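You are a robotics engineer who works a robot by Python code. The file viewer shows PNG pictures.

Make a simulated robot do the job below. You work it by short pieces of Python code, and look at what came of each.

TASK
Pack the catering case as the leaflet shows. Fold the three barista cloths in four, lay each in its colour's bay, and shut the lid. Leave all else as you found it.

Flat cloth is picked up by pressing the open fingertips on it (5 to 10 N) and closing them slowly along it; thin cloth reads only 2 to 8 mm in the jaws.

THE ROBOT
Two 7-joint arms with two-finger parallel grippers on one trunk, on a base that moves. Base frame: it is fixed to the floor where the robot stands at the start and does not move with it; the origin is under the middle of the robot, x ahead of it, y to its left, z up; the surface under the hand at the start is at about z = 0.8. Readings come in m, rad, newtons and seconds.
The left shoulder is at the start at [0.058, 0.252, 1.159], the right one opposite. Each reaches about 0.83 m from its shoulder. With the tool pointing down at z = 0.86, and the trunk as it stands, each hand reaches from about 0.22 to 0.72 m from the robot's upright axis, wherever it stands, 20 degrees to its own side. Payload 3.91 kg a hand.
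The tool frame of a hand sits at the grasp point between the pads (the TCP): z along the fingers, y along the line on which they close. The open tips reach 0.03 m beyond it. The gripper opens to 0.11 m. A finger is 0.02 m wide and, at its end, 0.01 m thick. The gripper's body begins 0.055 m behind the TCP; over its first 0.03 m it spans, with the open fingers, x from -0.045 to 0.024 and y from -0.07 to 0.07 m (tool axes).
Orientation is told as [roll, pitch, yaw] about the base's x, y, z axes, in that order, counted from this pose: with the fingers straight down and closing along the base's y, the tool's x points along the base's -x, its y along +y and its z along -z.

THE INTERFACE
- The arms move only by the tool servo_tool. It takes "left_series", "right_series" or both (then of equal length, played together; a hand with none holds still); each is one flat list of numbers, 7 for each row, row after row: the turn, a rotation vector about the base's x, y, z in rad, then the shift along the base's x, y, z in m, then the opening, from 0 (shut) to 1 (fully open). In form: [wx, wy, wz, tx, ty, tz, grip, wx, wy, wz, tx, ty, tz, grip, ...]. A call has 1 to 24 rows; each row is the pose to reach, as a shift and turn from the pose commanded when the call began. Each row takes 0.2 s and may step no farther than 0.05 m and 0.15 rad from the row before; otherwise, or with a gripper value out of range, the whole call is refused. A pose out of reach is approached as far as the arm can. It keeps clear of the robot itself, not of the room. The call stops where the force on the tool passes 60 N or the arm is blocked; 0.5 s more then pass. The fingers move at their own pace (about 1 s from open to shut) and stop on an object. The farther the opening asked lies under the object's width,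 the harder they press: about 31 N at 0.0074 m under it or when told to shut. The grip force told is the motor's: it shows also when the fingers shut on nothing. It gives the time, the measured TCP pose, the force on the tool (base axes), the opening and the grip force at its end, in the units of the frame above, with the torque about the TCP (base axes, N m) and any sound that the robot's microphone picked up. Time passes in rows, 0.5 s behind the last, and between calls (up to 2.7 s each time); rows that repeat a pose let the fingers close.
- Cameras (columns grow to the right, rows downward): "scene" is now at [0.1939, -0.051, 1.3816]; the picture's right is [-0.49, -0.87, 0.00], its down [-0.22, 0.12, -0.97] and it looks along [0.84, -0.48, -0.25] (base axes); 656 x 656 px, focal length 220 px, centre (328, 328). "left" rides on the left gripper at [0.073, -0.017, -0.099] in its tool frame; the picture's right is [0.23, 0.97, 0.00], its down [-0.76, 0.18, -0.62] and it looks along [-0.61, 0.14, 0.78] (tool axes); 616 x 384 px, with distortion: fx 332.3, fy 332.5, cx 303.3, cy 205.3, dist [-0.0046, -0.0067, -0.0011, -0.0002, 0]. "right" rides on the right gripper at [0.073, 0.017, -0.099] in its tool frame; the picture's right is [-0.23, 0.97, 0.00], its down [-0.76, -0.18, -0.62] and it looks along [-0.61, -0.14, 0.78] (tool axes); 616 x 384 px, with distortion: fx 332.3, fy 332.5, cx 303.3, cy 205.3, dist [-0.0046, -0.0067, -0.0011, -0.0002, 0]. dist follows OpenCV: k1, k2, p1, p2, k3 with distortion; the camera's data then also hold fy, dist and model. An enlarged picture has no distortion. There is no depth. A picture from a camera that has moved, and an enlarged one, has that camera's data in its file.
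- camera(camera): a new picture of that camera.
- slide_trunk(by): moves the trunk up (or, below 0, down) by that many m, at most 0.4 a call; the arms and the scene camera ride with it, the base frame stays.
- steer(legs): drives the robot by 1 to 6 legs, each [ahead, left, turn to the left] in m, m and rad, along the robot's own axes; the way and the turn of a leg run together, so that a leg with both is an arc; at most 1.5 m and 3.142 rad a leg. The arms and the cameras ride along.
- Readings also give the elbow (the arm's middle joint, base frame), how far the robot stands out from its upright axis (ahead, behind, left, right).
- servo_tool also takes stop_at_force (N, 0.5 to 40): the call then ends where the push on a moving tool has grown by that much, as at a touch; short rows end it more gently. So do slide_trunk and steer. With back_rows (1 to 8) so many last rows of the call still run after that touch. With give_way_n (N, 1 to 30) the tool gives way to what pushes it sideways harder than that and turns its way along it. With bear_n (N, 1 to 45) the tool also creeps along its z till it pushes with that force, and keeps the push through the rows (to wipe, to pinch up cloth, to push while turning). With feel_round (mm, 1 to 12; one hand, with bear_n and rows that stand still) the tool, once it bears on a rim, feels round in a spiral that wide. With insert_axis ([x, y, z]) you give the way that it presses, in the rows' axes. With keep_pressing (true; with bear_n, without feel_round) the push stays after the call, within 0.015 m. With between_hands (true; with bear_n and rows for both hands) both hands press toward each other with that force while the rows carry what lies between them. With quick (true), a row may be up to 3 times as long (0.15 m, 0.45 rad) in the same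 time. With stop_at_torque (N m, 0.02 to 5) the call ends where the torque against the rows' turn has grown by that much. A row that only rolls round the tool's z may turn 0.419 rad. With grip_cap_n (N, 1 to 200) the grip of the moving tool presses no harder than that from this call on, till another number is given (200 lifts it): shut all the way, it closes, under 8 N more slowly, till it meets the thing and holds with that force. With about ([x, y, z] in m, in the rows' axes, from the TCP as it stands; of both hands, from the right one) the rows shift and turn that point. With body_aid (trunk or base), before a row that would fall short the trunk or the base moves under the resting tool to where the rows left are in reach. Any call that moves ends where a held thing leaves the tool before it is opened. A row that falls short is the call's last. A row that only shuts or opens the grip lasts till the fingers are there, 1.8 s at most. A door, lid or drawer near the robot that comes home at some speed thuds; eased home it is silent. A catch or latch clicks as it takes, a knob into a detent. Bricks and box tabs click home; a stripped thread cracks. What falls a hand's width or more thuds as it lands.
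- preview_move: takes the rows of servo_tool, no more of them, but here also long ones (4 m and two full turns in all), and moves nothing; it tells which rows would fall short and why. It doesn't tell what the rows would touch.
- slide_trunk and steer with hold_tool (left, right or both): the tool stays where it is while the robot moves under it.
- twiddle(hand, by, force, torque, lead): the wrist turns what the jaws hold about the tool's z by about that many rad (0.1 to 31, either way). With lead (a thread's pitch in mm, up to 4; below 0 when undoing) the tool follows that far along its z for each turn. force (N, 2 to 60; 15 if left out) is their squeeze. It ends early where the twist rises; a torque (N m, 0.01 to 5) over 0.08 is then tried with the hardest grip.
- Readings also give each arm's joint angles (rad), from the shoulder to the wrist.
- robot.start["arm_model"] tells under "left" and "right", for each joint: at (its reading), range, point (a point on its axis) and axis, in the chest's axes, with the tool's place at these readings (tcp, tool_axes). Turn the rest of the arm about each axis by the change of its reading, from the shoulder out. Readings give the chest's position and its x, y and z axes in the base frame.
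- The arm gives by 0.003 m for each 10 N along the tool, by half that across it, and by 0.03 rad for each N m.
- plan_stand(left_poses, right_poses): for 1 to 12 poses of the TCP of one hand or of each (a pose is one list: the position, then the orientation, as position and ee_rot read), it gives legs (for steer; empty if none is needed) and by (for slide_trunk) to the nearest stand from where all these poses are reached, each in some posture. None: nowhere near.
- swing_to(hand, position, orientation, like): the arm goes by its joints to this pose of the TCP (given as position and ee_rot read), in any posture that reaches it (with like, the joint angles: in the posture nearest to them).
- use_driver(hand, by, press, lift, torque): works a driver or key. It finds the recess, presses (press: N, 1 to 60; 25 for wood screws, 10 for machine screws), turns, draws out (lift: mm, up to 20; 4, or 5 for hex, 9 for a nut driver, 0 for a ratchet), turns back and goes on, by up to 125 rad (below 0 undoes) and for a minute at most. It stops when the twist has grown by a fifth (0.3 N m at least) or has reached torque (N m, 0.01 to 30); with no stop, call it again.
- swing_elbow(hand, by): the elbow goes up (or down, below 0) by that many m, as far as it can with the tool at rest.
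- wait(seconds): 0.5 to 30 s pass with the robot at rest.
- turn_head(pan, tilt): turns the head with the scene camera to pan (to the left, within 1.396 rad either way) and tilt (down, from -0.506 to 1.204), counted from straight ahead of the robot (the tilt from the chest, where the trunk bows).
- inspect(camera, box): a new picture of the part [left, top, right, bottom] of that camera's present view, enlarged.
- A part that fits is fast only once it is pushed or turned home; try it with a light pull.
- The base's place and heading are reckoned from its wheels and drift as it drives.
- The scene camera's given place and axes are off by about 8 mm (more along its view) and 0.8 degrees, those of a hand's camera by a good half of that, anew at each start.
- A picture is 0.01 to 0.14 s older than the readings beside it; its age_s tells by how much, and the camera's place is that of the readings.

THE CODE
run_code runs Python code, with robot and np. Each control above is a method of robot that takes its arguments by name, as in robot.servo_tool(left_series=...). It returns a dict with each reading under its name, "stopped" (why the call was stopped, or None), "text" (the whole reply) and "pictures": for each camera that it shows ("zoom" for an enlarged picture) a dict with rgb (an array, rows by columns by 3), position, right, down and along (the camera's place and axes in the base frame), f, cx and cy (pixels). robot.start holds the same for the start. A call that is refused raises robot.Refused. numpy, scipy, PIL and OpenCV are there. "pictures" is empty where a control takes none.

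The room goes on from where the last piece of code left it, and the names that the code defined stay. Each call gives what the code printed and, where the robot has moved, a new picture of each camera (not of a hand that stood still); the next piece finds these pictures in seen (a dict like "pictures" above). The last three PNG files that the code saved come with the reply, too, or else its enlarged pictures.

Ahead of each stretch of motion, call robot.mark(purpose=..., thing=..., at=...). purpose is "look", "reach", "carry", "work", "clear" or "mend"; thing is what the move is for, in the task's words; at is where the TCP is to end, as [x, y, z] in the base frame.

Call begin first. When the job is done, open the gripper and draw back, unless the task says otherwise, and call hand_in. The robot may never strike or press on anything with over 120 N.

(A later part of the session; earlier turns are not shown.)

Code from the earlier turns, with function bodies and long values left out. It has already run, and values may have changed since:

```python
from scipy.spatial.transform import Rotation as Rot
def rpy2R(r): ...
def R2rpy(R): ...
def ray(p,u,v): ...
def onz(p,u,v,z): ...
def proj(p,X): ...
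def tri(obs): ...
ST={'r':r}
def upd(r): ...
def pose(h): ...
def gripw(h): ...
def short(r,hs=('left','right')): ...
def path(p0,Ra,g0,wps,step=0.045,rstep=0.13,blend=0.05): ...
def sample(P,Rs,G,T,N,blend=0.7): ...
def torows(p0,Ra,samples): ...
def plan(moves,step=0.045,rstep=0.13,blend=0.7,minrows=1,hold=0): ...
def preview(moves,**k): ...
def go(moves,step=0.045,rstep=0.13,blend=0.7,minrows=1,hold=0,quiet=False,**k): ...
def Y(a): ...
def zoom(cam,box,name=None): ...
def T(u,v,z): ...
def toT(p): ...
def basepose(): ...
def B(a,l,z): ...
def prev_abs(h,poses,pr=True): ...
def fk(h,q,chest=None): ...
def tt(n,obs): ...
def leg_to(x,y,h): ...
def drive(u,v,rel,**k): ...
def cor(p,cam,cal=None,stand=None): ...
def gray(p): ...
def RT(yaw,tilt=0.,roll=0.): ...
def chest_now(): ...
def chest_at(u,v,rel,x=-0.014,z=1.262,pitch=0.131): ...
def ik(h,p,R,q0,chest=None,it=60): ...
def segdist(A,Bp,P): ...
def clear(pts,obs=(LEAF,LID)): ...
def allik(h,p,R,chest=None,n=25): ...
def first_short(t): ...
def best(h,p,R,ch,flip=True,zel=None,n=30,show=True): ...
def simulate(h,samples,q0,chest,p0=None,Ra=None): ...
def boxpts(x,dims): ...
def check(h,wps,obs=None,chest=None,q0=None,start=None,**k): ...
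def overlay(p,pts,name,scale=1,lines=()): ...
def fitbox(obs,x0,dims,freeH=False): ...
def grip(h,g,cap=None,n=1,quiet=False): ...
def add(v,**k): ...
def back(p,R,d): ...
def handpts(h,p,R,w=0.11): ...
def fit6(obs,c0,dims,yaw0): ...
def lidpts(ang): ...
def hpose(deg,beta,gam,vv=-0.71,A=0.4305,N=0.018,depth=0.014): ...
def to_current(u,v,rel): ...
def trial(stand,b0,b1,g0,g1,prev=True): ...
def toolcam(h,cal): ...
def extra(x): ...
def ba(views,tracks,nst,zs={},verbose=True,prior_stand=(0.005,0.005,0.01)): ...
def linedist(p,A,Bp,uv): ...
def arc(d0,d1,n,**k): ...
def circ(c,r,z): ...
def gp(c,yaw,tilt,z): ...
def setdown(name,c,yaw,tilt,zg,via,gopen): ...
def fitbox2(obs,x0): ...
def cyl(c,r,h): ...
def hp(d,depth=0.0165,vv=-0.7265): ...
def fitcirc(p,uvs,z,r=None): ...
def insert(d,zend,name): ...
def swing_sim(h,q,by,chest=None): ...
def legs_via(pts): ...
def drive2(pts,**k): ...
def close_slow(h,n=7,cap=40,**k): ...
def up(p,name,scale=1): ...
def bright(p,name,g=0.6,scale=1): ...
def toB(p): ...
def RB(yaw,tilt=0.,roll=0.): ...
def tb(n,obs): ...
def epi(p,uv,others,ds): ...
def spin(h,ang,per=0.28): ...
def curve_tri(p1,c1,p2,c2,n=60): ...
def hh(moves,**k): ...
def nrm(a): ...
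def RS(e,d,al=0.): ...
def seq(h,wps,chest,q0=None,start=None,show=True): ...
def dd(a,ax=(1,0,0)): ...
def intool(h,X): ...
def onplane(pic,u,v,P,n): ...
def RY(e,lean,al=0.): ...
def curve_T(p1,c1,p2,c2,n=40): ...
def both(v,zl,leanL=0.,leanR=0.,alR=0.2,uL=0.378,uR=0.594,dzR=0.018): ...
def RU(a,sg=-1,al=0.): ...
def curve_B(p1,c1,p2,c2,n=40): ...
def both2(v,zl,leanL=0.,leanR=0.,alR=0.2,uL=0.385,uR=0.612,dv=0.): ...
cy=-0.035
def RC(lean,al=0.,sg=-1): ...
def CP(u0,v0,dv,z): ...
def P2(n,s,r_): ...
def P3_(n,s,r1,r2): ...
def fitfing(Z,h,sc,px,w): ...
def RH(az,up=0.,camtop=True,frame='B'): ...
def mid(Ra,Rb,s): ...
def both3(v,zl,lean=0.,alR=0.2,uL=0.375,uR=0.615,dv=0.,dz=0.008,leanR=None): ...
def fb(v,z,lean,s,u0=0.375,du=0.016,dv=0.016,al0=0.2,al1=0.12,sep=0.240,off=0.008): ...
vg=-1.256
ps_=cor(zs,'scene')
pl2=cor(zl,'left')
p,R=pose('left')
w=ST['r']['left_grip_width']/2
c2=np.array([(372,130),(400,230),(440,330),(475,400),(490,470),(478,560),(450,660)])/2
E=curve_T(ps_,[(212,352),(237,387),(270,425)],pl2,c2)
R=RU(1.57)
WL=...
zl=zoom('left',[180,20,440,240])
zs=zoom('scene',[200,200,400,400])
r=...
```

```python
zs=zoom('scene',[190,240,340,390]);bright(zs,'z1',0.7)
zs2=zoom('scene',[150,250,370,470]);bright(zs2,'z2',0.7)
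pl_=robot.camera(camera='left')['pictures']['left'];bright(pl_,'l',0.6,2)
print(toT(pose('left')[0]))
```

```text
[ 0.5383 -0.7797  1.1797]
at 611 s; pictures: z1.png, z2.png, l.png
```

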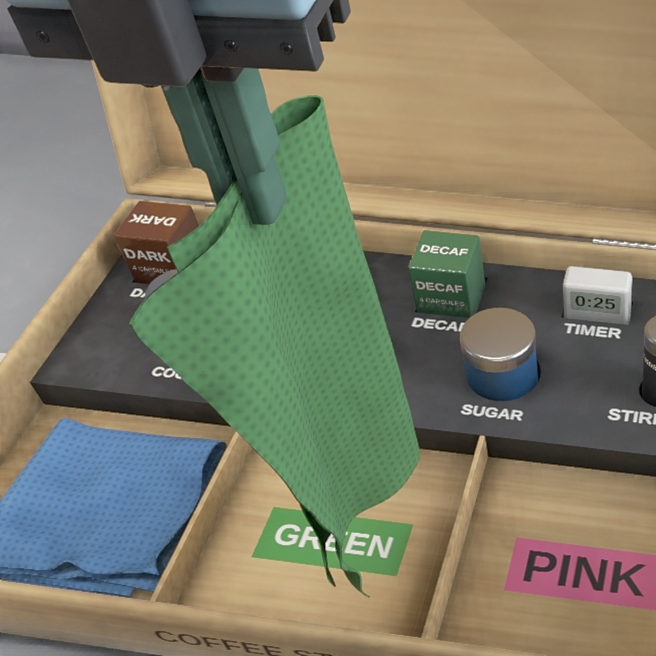

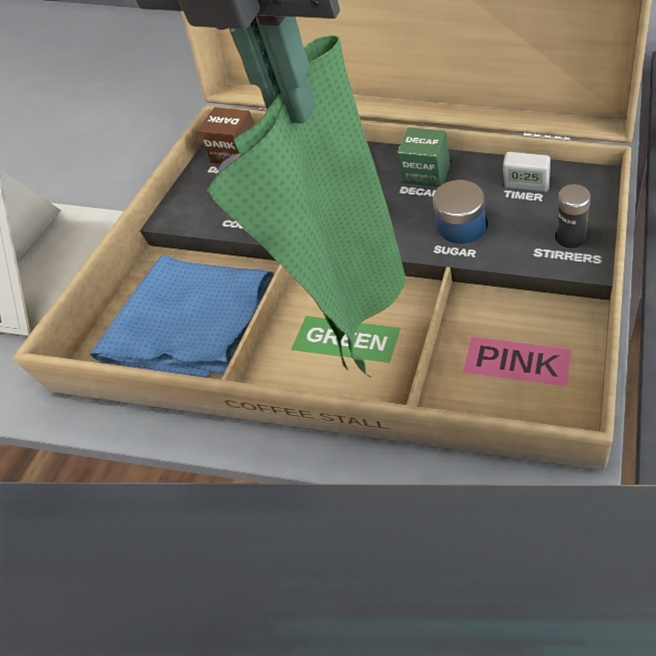

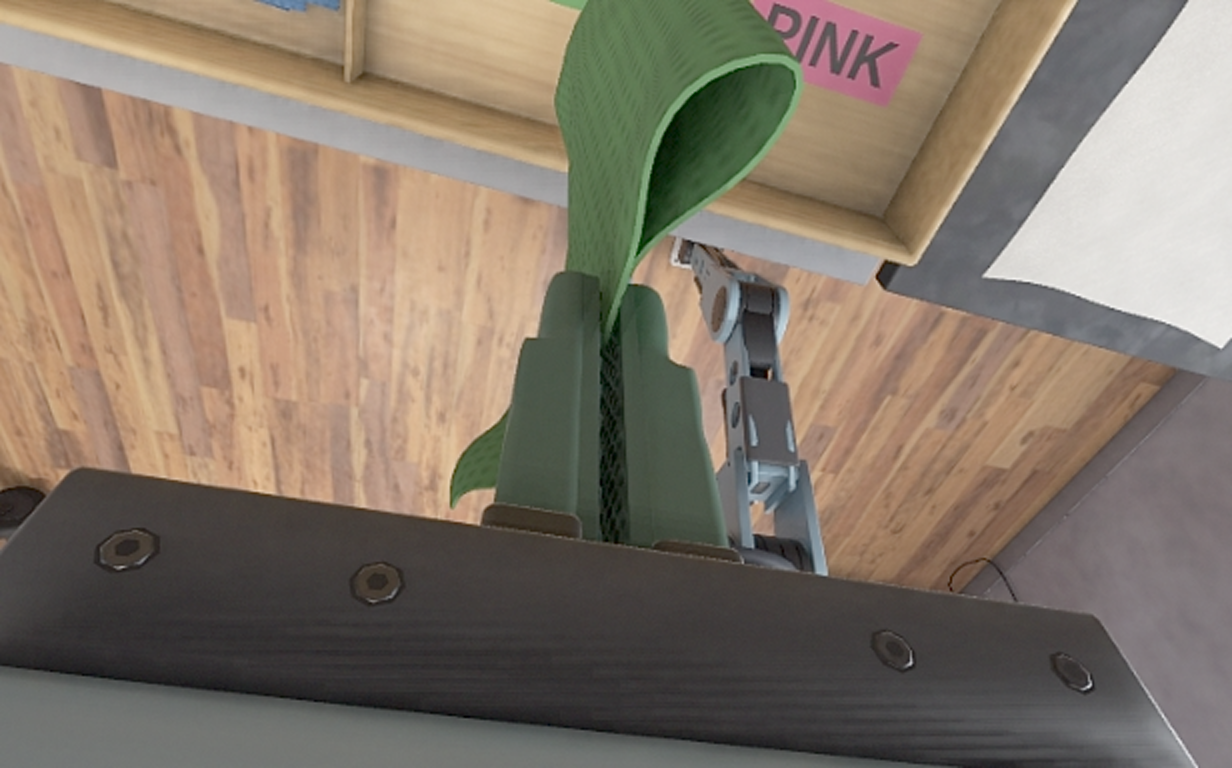

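```python
ps_=cor(zs,'scene');ps2=cor(zs2,'scene');pl2=cor(pl_,'left')
for n,uv,z_ in [('div2 back top',(483,437),0.838),('div2 front',(428,637),0.838),('div1 front',(157,600),0.838),('div1 back',(234,434),0.838),('foam bottom g',(440,452),0.812),('foam bottom p',(600,467),0.812),('foam top',(440,432),0.838),('blue far L',(65,420),0.818),('blue far R',(224,442),0.82)]:
    print(n,toT(onz(ps_,*uv,z_)))
for n,uv,z_ in [('front inner top L',(30,353),0.873),('front inner top mid',(320,392),0.873),('front inner top R',(603,431),0.873),('outer R',(611,437),0.873)]:
    print(n,toT(onz(ps2,*uv,z_)))
for n,uv,z_ in [('floor corner R',(884,217),0.812),('floor front',(740,183),0.812),('floor front g',(450,93),0.812),('div1 floor',(365,72),0.812),('div1 top front',(348,80),0.838),('outer top R',(912,262),0.873)]:
    print('L',n,toT(onz(pl2,uv[0]/2,uv[1]/2,z_)))
pl,Rl=pose('left');tipL=pl+0.007*Rl[:,2]
for n,uv in [('c1',(333,586)),('c2',(368,597)),('fold bot',(418,465)),('mid bot',(350,515))]:
    for z_ in (0.89,0.905,0.92): print(n,toT(onz(ps_,*uv,z_)),end=' ')
    print()
```

```text
div2 back top [ 0.658  -0.8348  0.838 ]
div2 front [ 0.4884 -0.8294  0.838 ]
div1 front [ 0.4962 -0.6405  0.838 ]
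div1 back [ 0.6408 -0.6417  0.838 ]
foam bottom g [ 0.6593 -0.7973  0.812 ]
foam bottom p [ 0.6578 -0.9262  0.812 ]
foam top [ 0.6594 -0.8005  0.838 ]
blue far L [ 0.6554 -0.489   0.818 ]
blue far R [ 0.6454 -0.6266  0.82  ]
front inner top L [ 0.4867 -0.461   0.873 ]
front inner top mid [ 0.4753 -0.7514  0.873 ]
front inner top R [ 0.4641 -1.0128  0.873 ]
outer R [ 0.4592 -1.0199  0.873 ]
L floor corner R [ 0.4703 -1.0114  0.812 ]
L floor front [ 0.4697 -0.8997  0.812 ]
L floor front g [ 0.4822 -0.6955  0.812 ]
L div1 floor [ 0.4824 -0.6417  0.812 ]
L div1 top front [ 0.4828 -0.6386  0.838 ]
L outer top R [ 0.4648 -1.0126  0.873 ]
c1 [ 0.4913 -0.7752  0.89  ] c1 [ 0.4834 -0.7807  0.905 ] c1 [ 0.4754 -0.7862  0.92  ] 
c2 [ 0.4861 -0.799   0.89  ] c2 [ 0.4782 -0.8039  0.905 ] c2 [ 0.4704 -0.8087  0.92  ] 
fold bot [ 0.5891 -0.8068  0.89  ] fold bot [ 0.5784 -0.8114  0.905 ] fold bot [ 0.5677 -0.816   0.92  ] 
mid bot [ 0.5441 -0.7713  0.89  ] mid bot [ 0.5347 -0.777   0.905 ] mid bot [ 0.5252 -0.7826  0.92  ]
at 611 s; pictures: none, as the robot has not moved
```

```python
print(cy)
u0,v0=0.570,-0.801
R=RC(0)
W1=[(CP(u0,v0,0.016,1.135),R,0),(CP(u0,v0,0.012,1.108),R,0),(CP(u0,v0,0.0,1.095),R,0),(CP(u0,v0,0.0,1.089),R,0)]
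W2=[(CP(u0,v0,0.02,1.073),R,0),(CP(u0,v0,0.08,1.03),R,0),(CP(u0,v0,0.125,0.995),R,0),(CP(u0,v0,0.16,0.96),R,0)]
W3=[(CP(u0,v0,0.10,0.965),RC(.35),0),(CP(u0,v0,0.04,0.927),RC(.52),0),(CP(u0,v0,0.012,0.887),RC(.65),0),(CP(u0,v0,0.012,0.852),RC(.65),0)]
seq('left',W1+W2+W3,chest_now());t=preview({'left':W1+W2},step=0.02)
if 'every row' in t:
    robot.mark(purpose='work',thing='green barista cloth',at=list(map(float,W2[-1][0])))
    r=go({'left':W1},step=0.012)
    zs=zoom('scene',[200,280,320,400]);bright(zs,'z1',0.7)
```

```text
-0.035
   l [ 0.571 -0.785  1.135] err 0.000 mg 0.45 [ 2.    0.56 -1.77  1.65  1.81 -1.52 -2.22] el [ 0.37 -0.55  1.33] wr [ 0.57 -0.78  1.32]
   l [ 0.57  -0.789  1.108] err 0.000 mg 0.51 [ 1.96  0.55 -1.79  1.66  1.77 -1.47 -2.2 ] el [ 0.37 -0.55  1.32] wr [ 0.57 -0.79  1.3 ]
   l [ 0.57  -0.801  1.095] err 0.000 mg 0.56 [ 1.94  0.53 -1.8   1.66  1.76 -1.45 -2.17] el [ 0.38 -0.56  1.32] wr [ 0.57 -0.8   1.28]
   l [ 0.57  -0.801  1.089] err 0.000 mg 0.57 [ 1.93  0.53 -1.8   1.66  1.75 -1.44 -2.17] el [ 0.38 -0.56  1.31] wr [ 0.57 -0.8   1.28]
   l [ 0.571 -0.781  1.073] err 0.000 mg 0.58 [ 1.91  0.57 -1.82  1.67  1.72 -1.41 -2.2 ] el [ 0.37 -0.55  1.31] wr [ 0.57 -0.78  1.26]
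   l [ 0.573 -0.721  1.03 ] err 0.000 mg 0.61 [ 1.85  0.69 -1.87  1.67  1.66 -1.35 -2.32] el [ 0.35 -0.51  1.28] wr [ 0.57 -0.72  1.22]
   l [ 0.574 -0.676  0.995] err 0.000 mg 0.58 [ 1.8   0.76 -1.9   1.63  1.62 -1.29 -2.42] el [ 0.34 -0.5   1.27] wr [ 0.57 -0.68  1.18]
   l [ 0.576 -0.641  0.96 ] err 0.000 mg 0.49 [ 1.74  0.8  -1.93  1.57  1.59 -1.23 -2.51] el [ 0.33 -0.49  1.25] wr [ 0.58 -0.64  1.15]
   l [ 0.574 -0.701  0.965] err 0.000 mg 0.54 [ 1.8   0.54 -2.03  1.62  1.42 -1.44 -2.16] el [ 0.38 -0.55  1.27] wr [ 0.57 -0.77  1.14]
   l [ 0.571 -0.761  0.927] err 0.000 mg 0.48 [ 1.71  0.28 -2.08  1.49  1.37 -1.53 -2.01] el [ 0.42 -0.63  1.24] wr [ 0.57 -0.86  1.09]
   l [ 0.57  -0.789  0.887] err 0.000 mg 0.43 [ 1.61  0.11 -2.14  1.32  1.33 -1.58 -1.97] el [ 0.43 -0.69  1.21] wr [ 0.57 -0.9   1.04]
   l [ 0.57  -0.789  0.852] err 0.000 mg 0.40 [ 1.54  0.08 -2.16  1.23  1.3  -1.53 -1.98] el [ 0.42 -0.7   1.18] wr [ 0.57 -0.9   1.  ]
16 rows: every row is in reach
left: p=[ 0.2209 -0.9595  1.0888] rpy=[-0.003  0.003  2.712] F=[0.5, -0.2, 0.3] T=[0.0, 0.02, 0.06] w=0.0027 gf=31.0 q=[1.932, 0.525, -1.794, 1.672, 1.742, -1.44, -2.164] el=[0.142, -0.6632, 1.315]
t=613.1 base=[-0.2655, -0.9498, -0.294] chest=[-0.2773, -0.9482, 1.258] trunk=[-0.509, 0.005] stopped=None
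  left joints allow a turn about the tool's z of: [0.698, -5.411]
at 613 s; pictures: scene, left, z1.png
```

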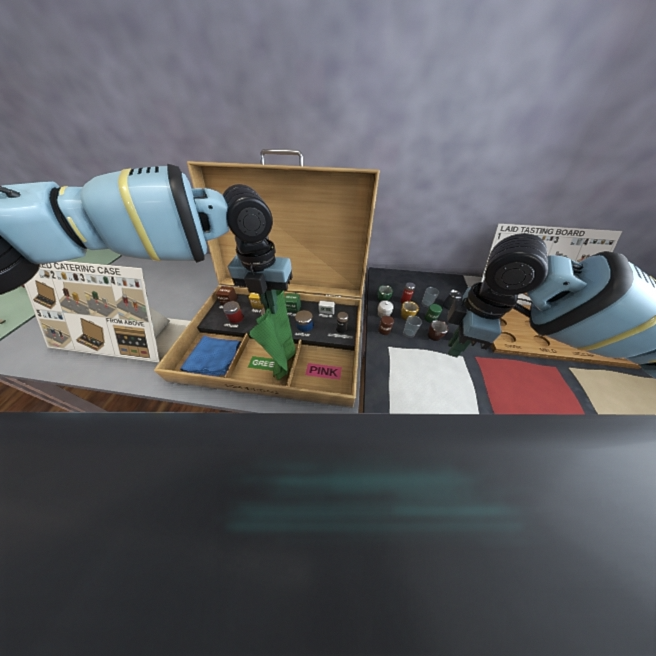

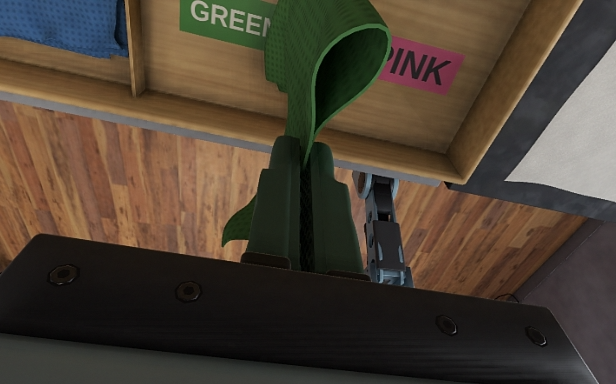

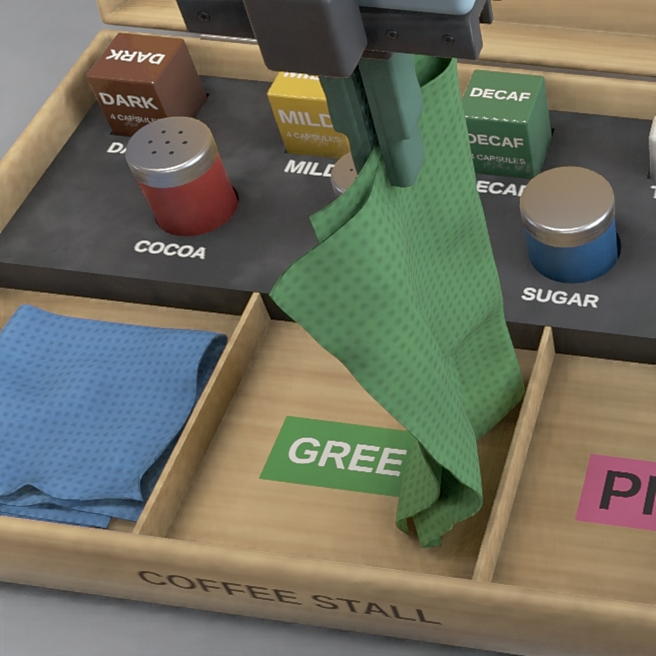

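```python
p1=CP(u0,v0,0.003,1.118)
robot.mark(purpose='mend',thing='green barista cloth',at=list(map(float,p1)))
r=go({'left':[(p1,R,0)]},step=0.01)
zs=zoom('scene',[230,300,320,390]);bright(zs,'z1',0.7)
```

```text
left: p=[ 0.2239 -0.9547  1.1172] rpy=[ 0.001 -0.004  2.719] F=[-0.1, 0.6, 0.2] T=[-0.08, -0.01, 0.04] w=0.0027 gf=31.1 q=[1.967, 0.541, -1.761, 1.662, 1.782, -1.496, -2.178] el=[0.1381, -0.6564, 1.3249]
t=614.9 base=[-0.2655, -0.9498, -0.294] chest=[-0.276, -0.9479, 1.2578] trunk=[-0.509, 0.005] stopped=None
  left joints allow a turn about the tool's z of: [0.698, -5.411]
at 615 s; pictures: scene, left, z1.png
```

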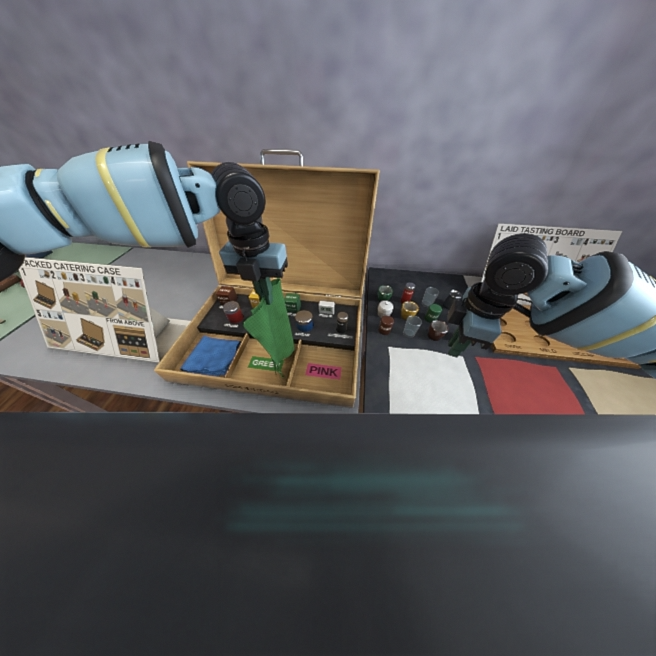

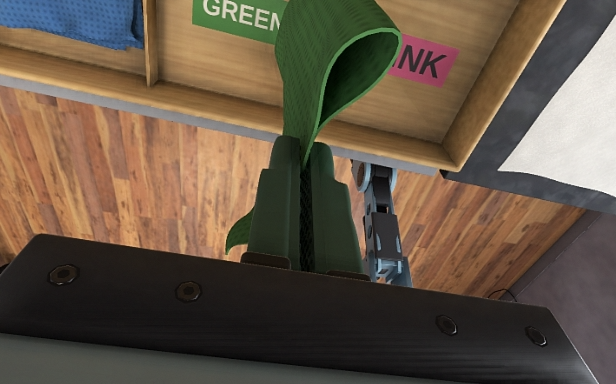

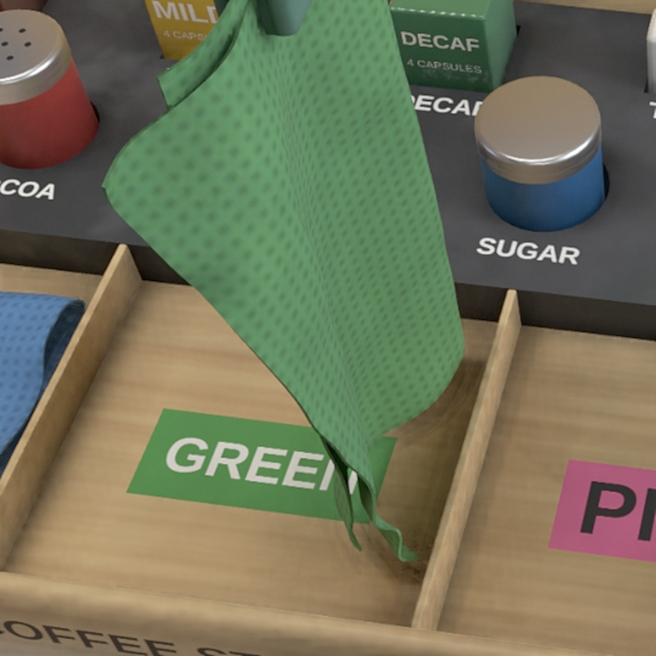

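```python
ps_=cor(zs,'scene')
for n,uv in [('c1',(360,548)),('c2',(418,560)),('fold bot',(464,358)),('mid bot',(375,438))]:
    for z_ in (0.815,0.83,0.845): print(n,toT(onz(ps_,*uv,z_)),end=' ')
    print()
W2=[(CP(u0,v0,0.008,1.104),R,0),(CP(u0,v0,0.03,1.082),R,0),(CP(u0,v0,0.085,1.033),R,0),(CP(u0,v0,0.128,0.995),R,0),(CP(u0,v0,0.163,0.96),R,0)]
robot.mark(purpose='work',thing='green barista cloth',at=list(map(float,W2[-1][0])))
r=go({'left':W2},step=0.015)
zs=zoom('scene',[200,300,310,410]);bright(zs,'z1',0.7)
```

```text
c1 [ 0.5319 -0.7898  0.815 ] c1 [ 0.5239 -0.7943  0.83  ] c1 [ 0.516  -0.7988  0.845 ] 
c2 [ 0.5288 -0.8157  0.815 ] c2 [ 0.5209 -0.8195  0.83  ] c2 [ 0.513  -0.8234  0.845 ] 
fold bot [ 0.6344 -0.8137  0.815 ] fold bot [ 0.6239 -0.8176  0.83  ] fold bot [ 0.6134 -0.8215  0.845 ] 
mid bot [ 0.5868 -0.7829  0.815 ] mid bot [ 0.5775 -0.7876  0.83  ] mid bot [ 0.5682 -0.7922  0.845 ] 
left: p=[ 0.2895 -0.8069  0.9608] rpy=[0.    0.002 2.716] F=[-0.7, -0.2, 0.2] T=[-0.02, -0.02, 0.03] w=0.0027 gf=31.3 q=[1.737, 0.815, -1.923, 1.576, 1.585, -1.232, -2.519] el=[0.1143, -0.5724, 1.2502]
t=619.4 base=[-0.2655, -0.9498, -0.294] chest=[-0.2768, -0.9469, 1.26] trunk=[-0.509, 0.005] stopped=None
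  left joints allow a turn about the tool's z of: [0.349, -5.411]
at 620 s; pictures: scene, left, z1.png
```

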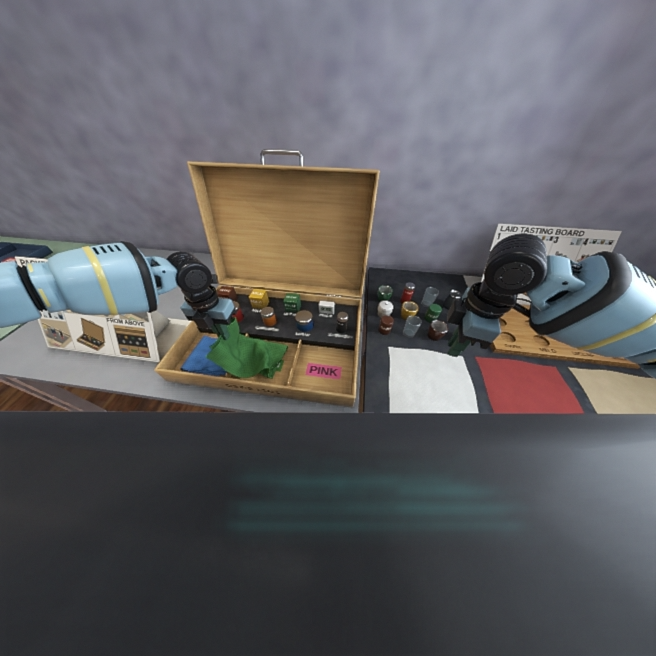

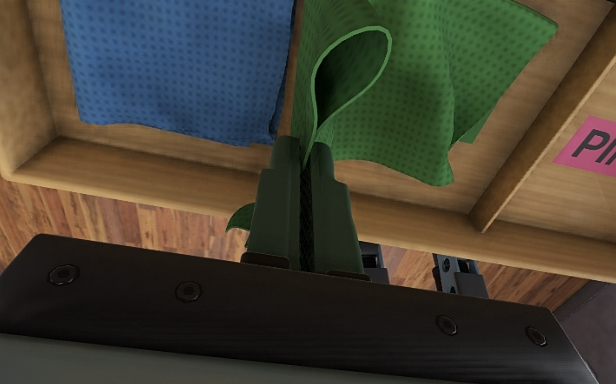

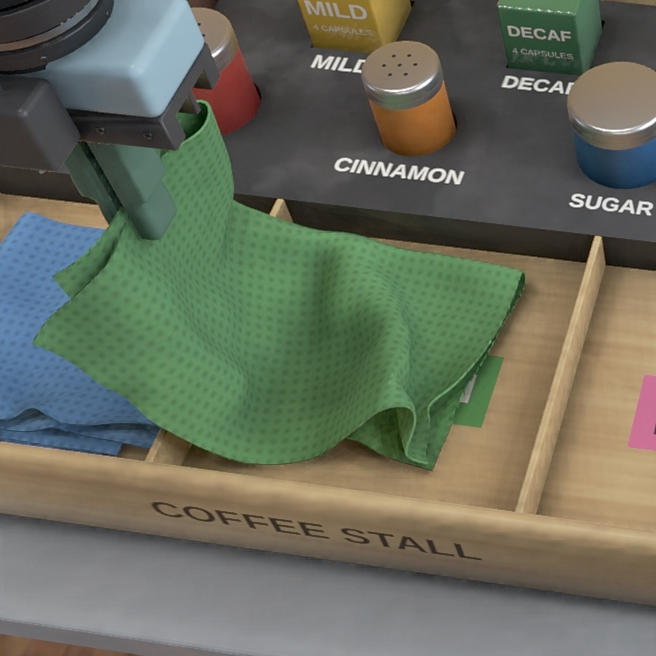

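```python
zs=zoom('scene',[235,330,295,390]);bright(zs,'z1',0.7)
zl=zoom('left',[300,0,616,210]);bright(zl,'z2',0.6,2)
```

```text
at 620 s; pictures: z1.png, z2.png
```

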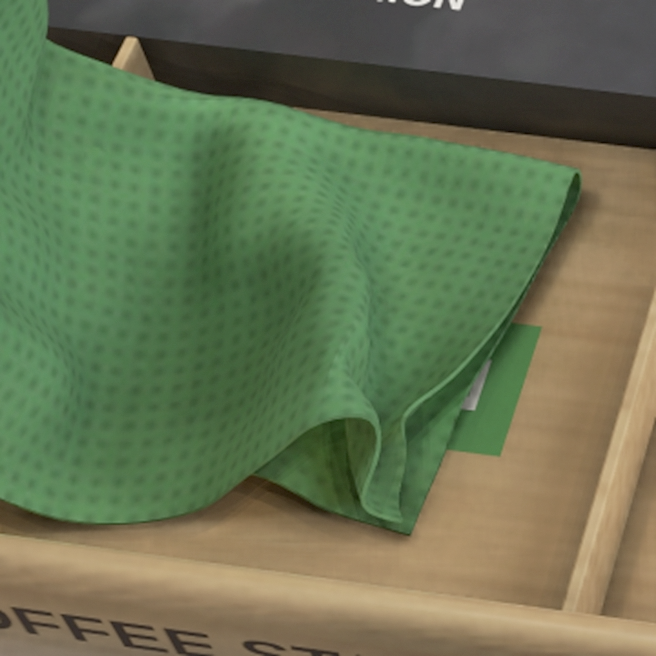

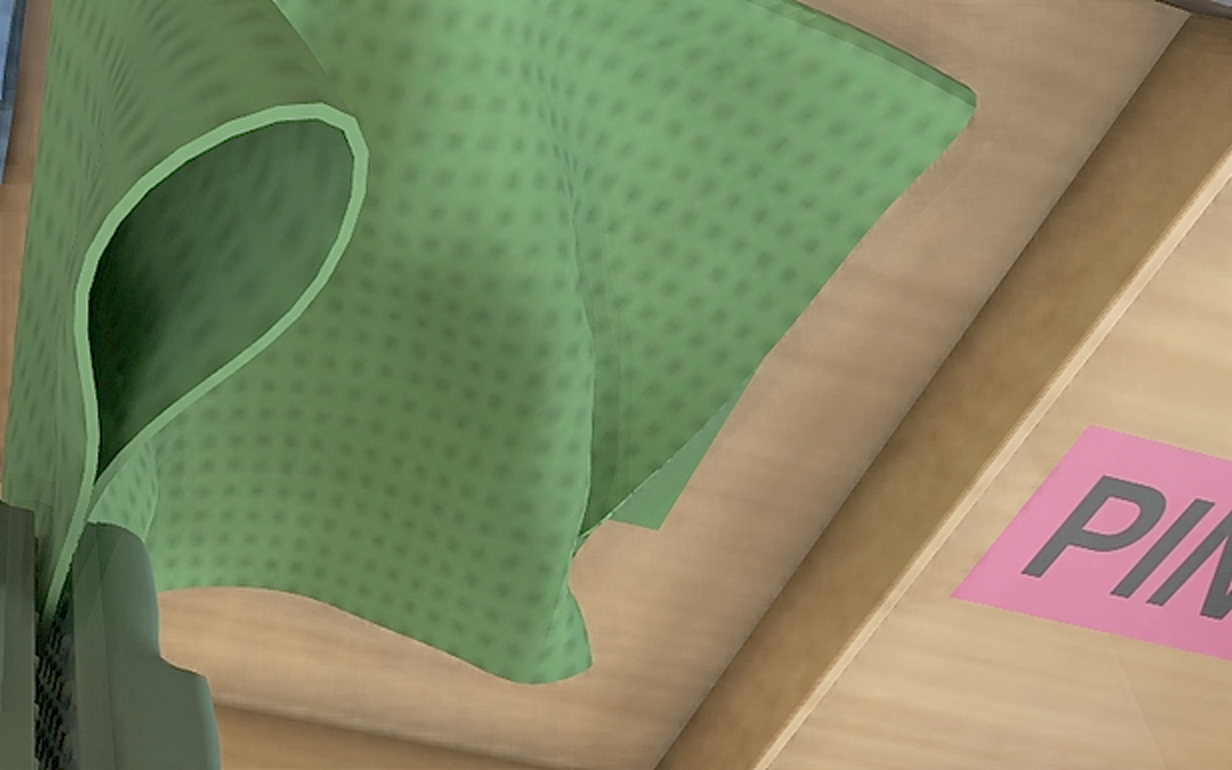

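```python
ps_=cor(zs,'scene')
for n,uv,z_ in [('far',(580,180),0.816),('near low',(410,535),0.813),('near top',(402,521),0.816),('div2 base',(565,608),0.812),('div2 base',(656,290),0.812)]: print(n,toT(onz(ps_,*uv,z_)))
Wb=[(T(0.574,-0.68,1.0),R,0),(T(0.573,-0.72,1.036),R,0),(T(0.572,-0.748,1.06),R,0)]
robot.mark(purpose='mend',thing='green barista cloth',at=list(map(float,Wb[-1][0])))
r=go({'left':Wb},step=0.018)
zs=zoom('scene',[215,305,305,395]);bright(zs,'z1',0.7)
```

```text
far [ 0.6421 -0.7924  0.816 ]
near low [ 0.5174 -0.7712  0.813 ]
near top [ 0.5199 -0.7688  0.816 ]
div2 base [ 0.5005 -0.8194  0.812 ]
div2 base [ 0.6065 -0.8235  0.812 ]
left: p=[ 0.2444 -0.911   1.0625] rpy=[0.    0.002 2.716] F=[0.5, 0.2, 0.2] T=[0.0, 0.06, 0.02] w=0.0027 gf=31.1 q=[1.892, 0.642, -1.826, 1.682, 1.693, -1.407, -2.262] el=[0.139, -0.6236, 1.2996]
t=622.0 base=[-0.2655, -0.9498, -0.294] chest=[-0.2764, -0.9471, 1.2596] trunk=[-0.509, 0.005] stopped=None
  left joints allow a turn about the tool's z of: [0.698, -5.411]
at 622 s; pictures: scene, left, z1.png
```

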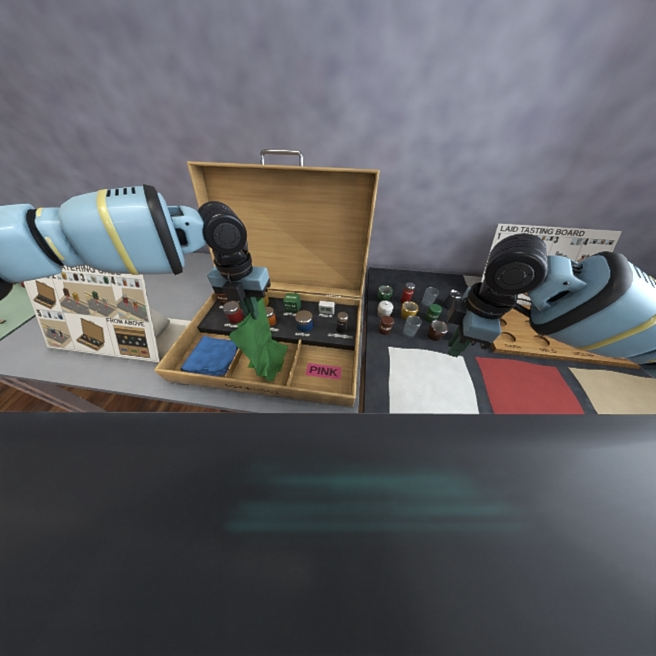

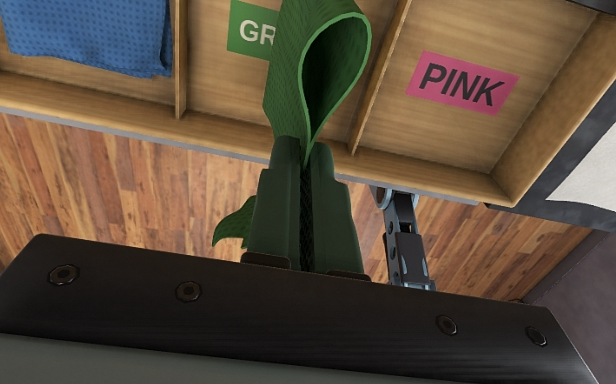

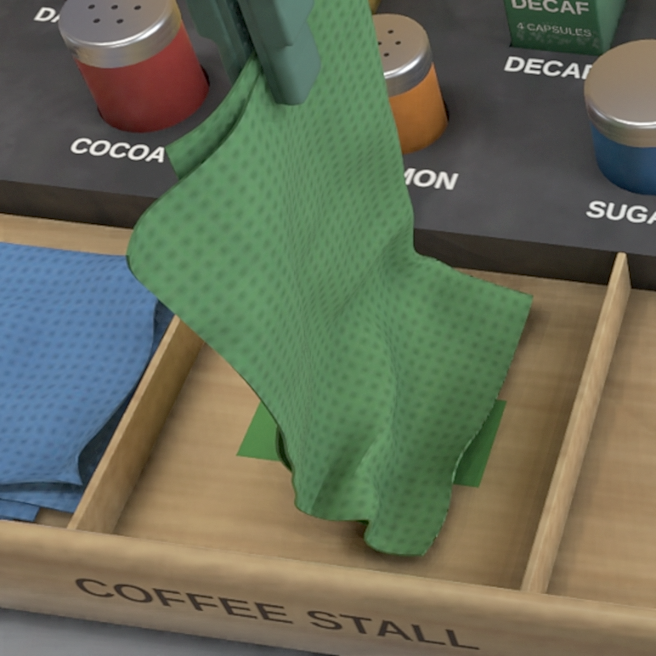

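```python
zs=zoom('scene',[245,340,293,388]);bright(zs,'z1',0.65)
pr_=robot.camera(camera='right')['pictures']['right']
print(proj(cor(pr_,'right'),T(0.53,-0.76,0.83)))
```

```text
[429.5842 313.5166]
at 623 s; pictures: z1.png
```

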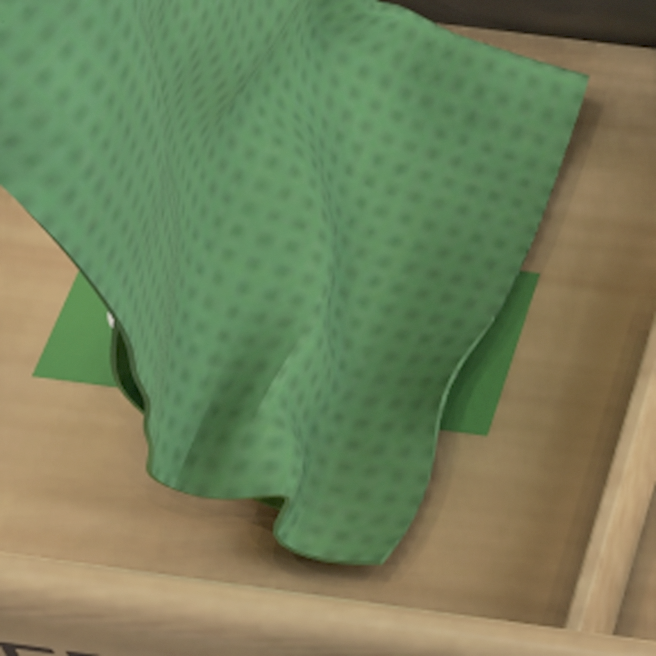

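```python
robot.mark(purpose='work',thing='green barista cloth',at=list(map(float,T(0.576,-0.645,0.962))))
r=go({'left':[(T(0.572,-0.748,1.077),R,0)]},step=0.008,quiet=True)
zs=zoom('scene',[235,325,295,385]);bright(zs,'z2',0.65)
r=go({'left':[(T(0.573,-0.722,1.048),R,0),(T(0.574,-0.682,1.006),R,0),(T(0.576,-0.645,0.962),R,0)]},step=0.015)
zs=zoom('scene',[205,305,305,405]);bright(zs,'z1',0.65)
```

```text
left: p=[ 0.2864 -0.8157  0.9616] rpy=[-0.002 -0.006  2.715] F=[0.0, 0.4, -0.1] T=[-0.01, 0.02, 0.03] w=0.0027 gf=30.9 q=[1.74, 0.799, -1.925, 1.578, 1.592, -1.239, -2.505] el=[0.118, -0.5751, 1.2543]
t=626.5 base=[-0.2655, -0.9498, -0.294] chest=[-0.2766, -0.9471, 1.2598] trunk=[-0.509, 0.005] stopped=None
  left joints allow a turn about the tool's z of: [0.349, -5.411]
at 627 s; pictures: scene, left, z2.png, z1.png
```

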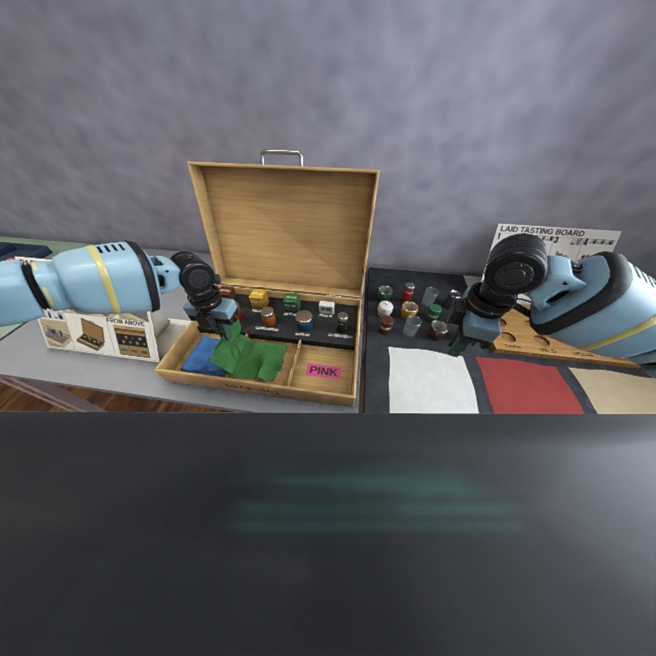

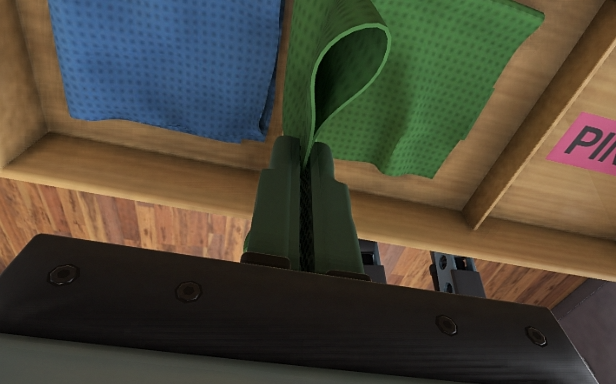

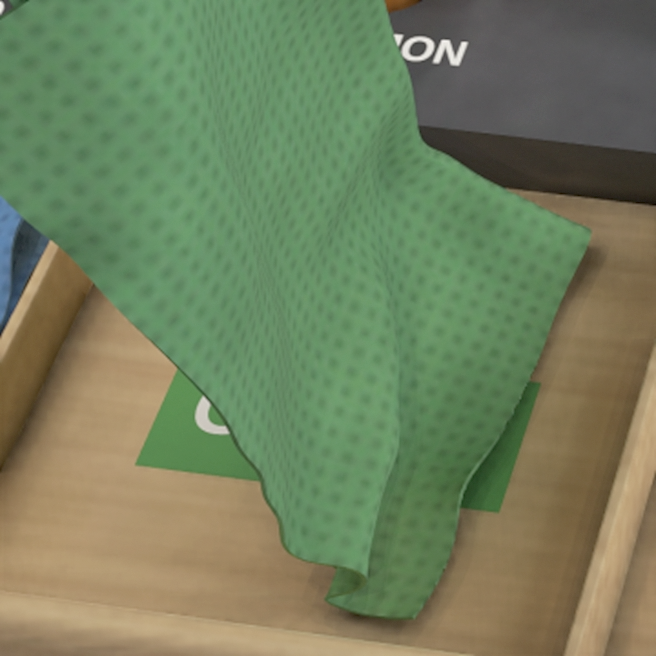

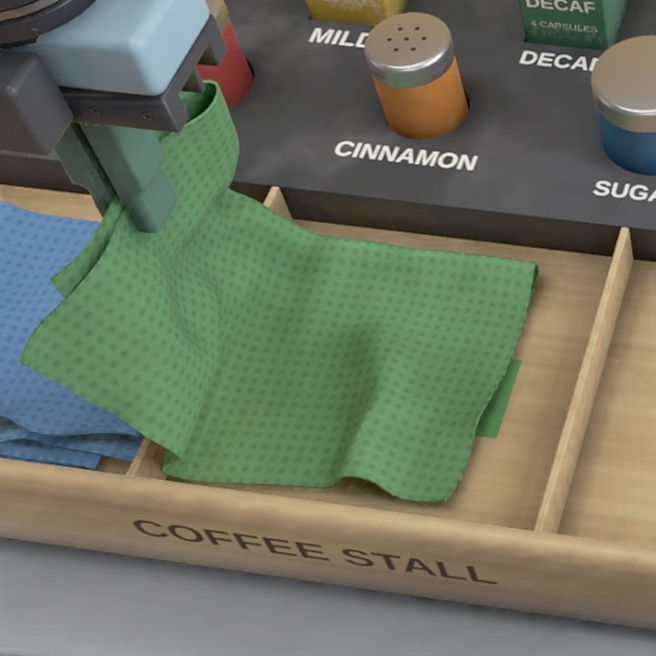

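```python
ps_=cor(zs,'scene')
hn=toT(onz(ps_,445,502,0.815));hf=toT(onz(ps_,538,265,0.817));print(hn,hf,toT(onz(ps_,310,235,0.818)),toT(onz(ps_,165,475,0.815)))
vh=(hn[1]+hf[1])/2
def RC2(lean,yw,al=0.,sg=-1): return Rot.from_euler('z',yw).as_matrix()@RY((sg,0,0),lean,al)
ue=0.578
W3=[(T(ue,vh+0.095,0.962),RC2(.35,-0.05),0),(T(ue,vh+0.04,0.927),RC2(.52,-0.07),0),(T(ue,vh+0.012,0.887),RC2(.65,-0.07),0),(T(ue,vh+0.010,0.856),RC2(.65,-0.07),0)]
robot.mark(purpose='work',thing='green barista cloth',at=list(map(float,W3[-1][0])))
r=go({'left':W3},step=0.015,rstep=0.09)
zs=zoom('scene',[205,305,305,405]);bright(zs,'z1',0.65)
pl_=robot.camera(camera='left')['pictures']['left'];bright(pl_,'l',0.6,2)
```

```text
[ 0.5082 -0.7752  0.815 ] [ 0.6457 -0.7882  0.817 ] [ 0.652  -0.6633  0.818 ] [ 0.5083 -0.6408  0.815 ]
left: p=[ 0.2396 -0.9343  0.8572] rpy=[-0.645  0.004  2.679] F=[-0.1, 0.6, -0.5] T=[0.01, 0.0, 0.03] w=0.0028 gf=30.7 q=[1.546, 0.131, -2.143, 1.26, 1.253, -1.525, -2.021] el=[0.1315, -0.7882, 1.1875]
t=630.7 base=[-0.2655, -0.9498, -0.294] chest=[-0.2769, -0.9469, 1.26] trunk=[-0.509, 0.005] stopped=None
  left joints allow a turn about the tool's z of: [0.873, -5.934]
at 631 s; pictures: scene, left, z1.png, l.png
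```

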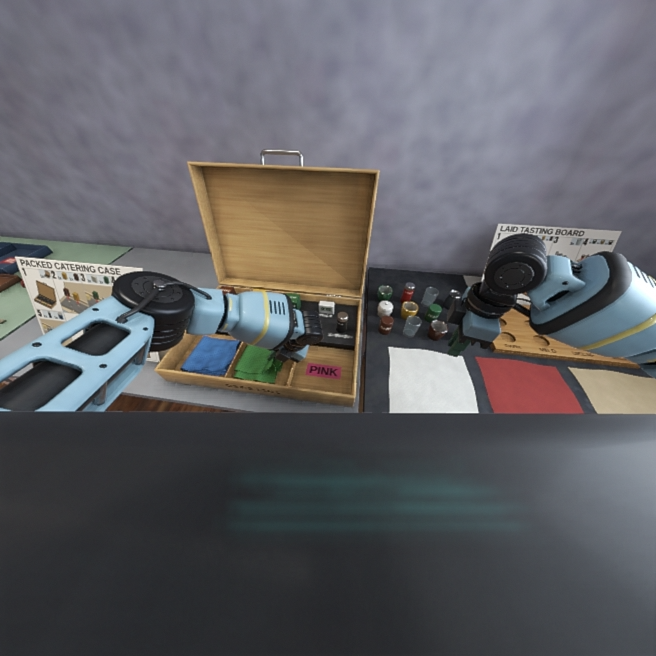

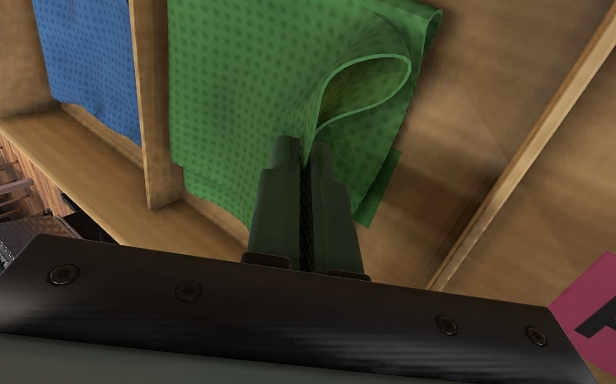

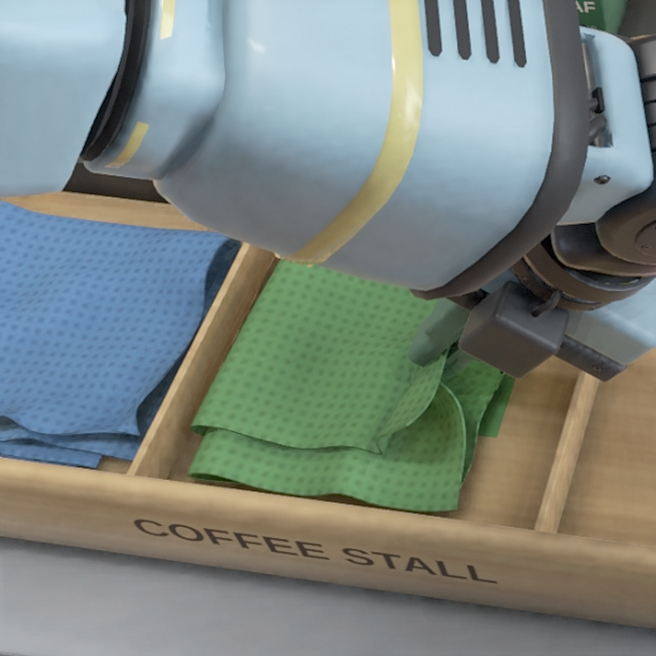

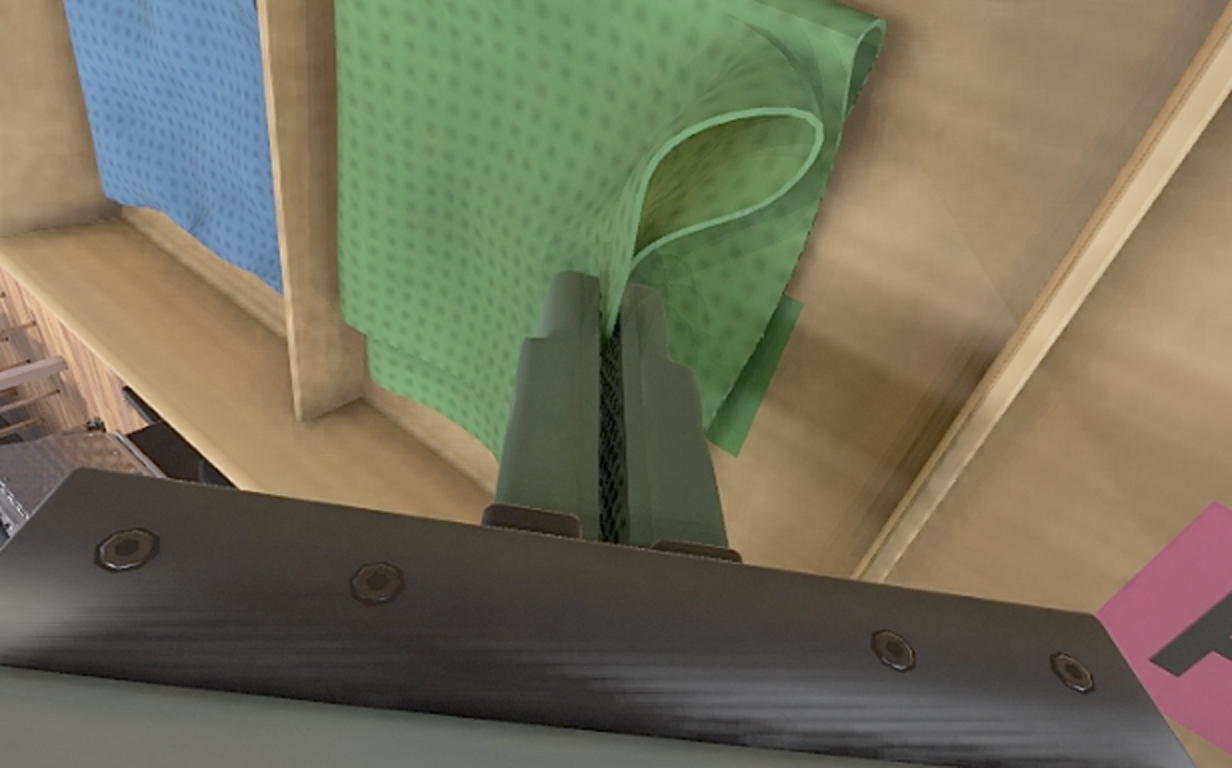

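```python
zs=zoom('scene',[250,348,286,384]);bright(zs,'z1',0.65)
```

```text
at 631 s; pictures: z1.png
```

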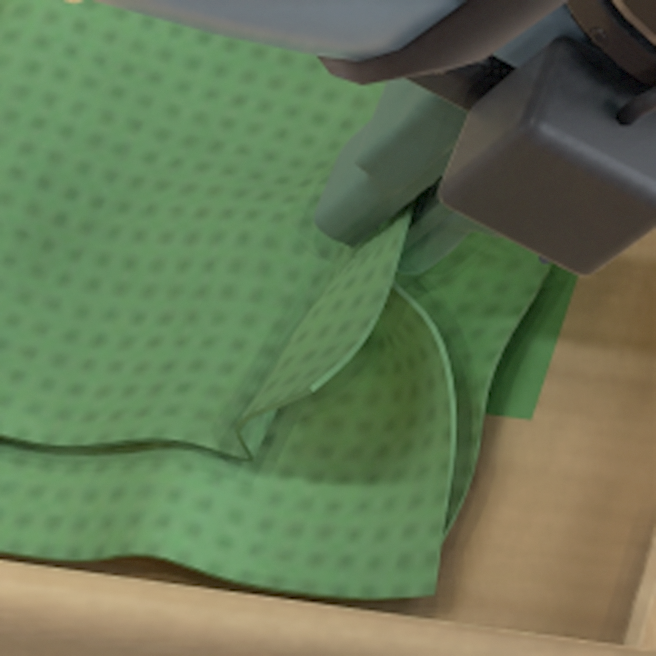

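```python
R4=RC2(.75,-0.07);p4=T(ue,vh+0.006,0.848)
robot.mark(purpose='clear',thing='green barista cloth',at=list(map(float,back(p4,R4,0.06))))
r=go({'left':[(p4,R4,0)]},step=0.004,rstep=0.05,quiet=True);print(r['stopped'],r['left_wrist_force'])
r=go({'left':[(p4,R4,0.12)]},minrows=2,quiet=True)
r=go({'left':[(back(p4,R4,0.06),R4,0.14)]},step=0.014)
zs=zoom('scene',[230,335,300,405]);bright(zs,'z1',0.65)
```

```text
None [-0.5, -0.3, -0.1]
left: p=[ 0.2213 -0.9729  0.891 ] rpy=[-0.748 -0.003  2.675] F=[0.2, -0.2, -0.8] T=[-0.01, 0.02, 0.02] w=0.0146 gf=0.0 q=[1.587, 0.0, -2.14, 1.222, 1.307, -1.667, -1.993] el=[0.1222, -0.8293, 1.1991]
t=634.4 base=[-0.2655, -0.9498, -0.294] chest=[-0.2765, -0.9472, 1.2597] trunk=[-0.509, 0.005] stopped=None
  left joints allow a turn about the tool's z of: [1.047, -5.236]
at 634 s; pictures: scene, left, z1.png
```

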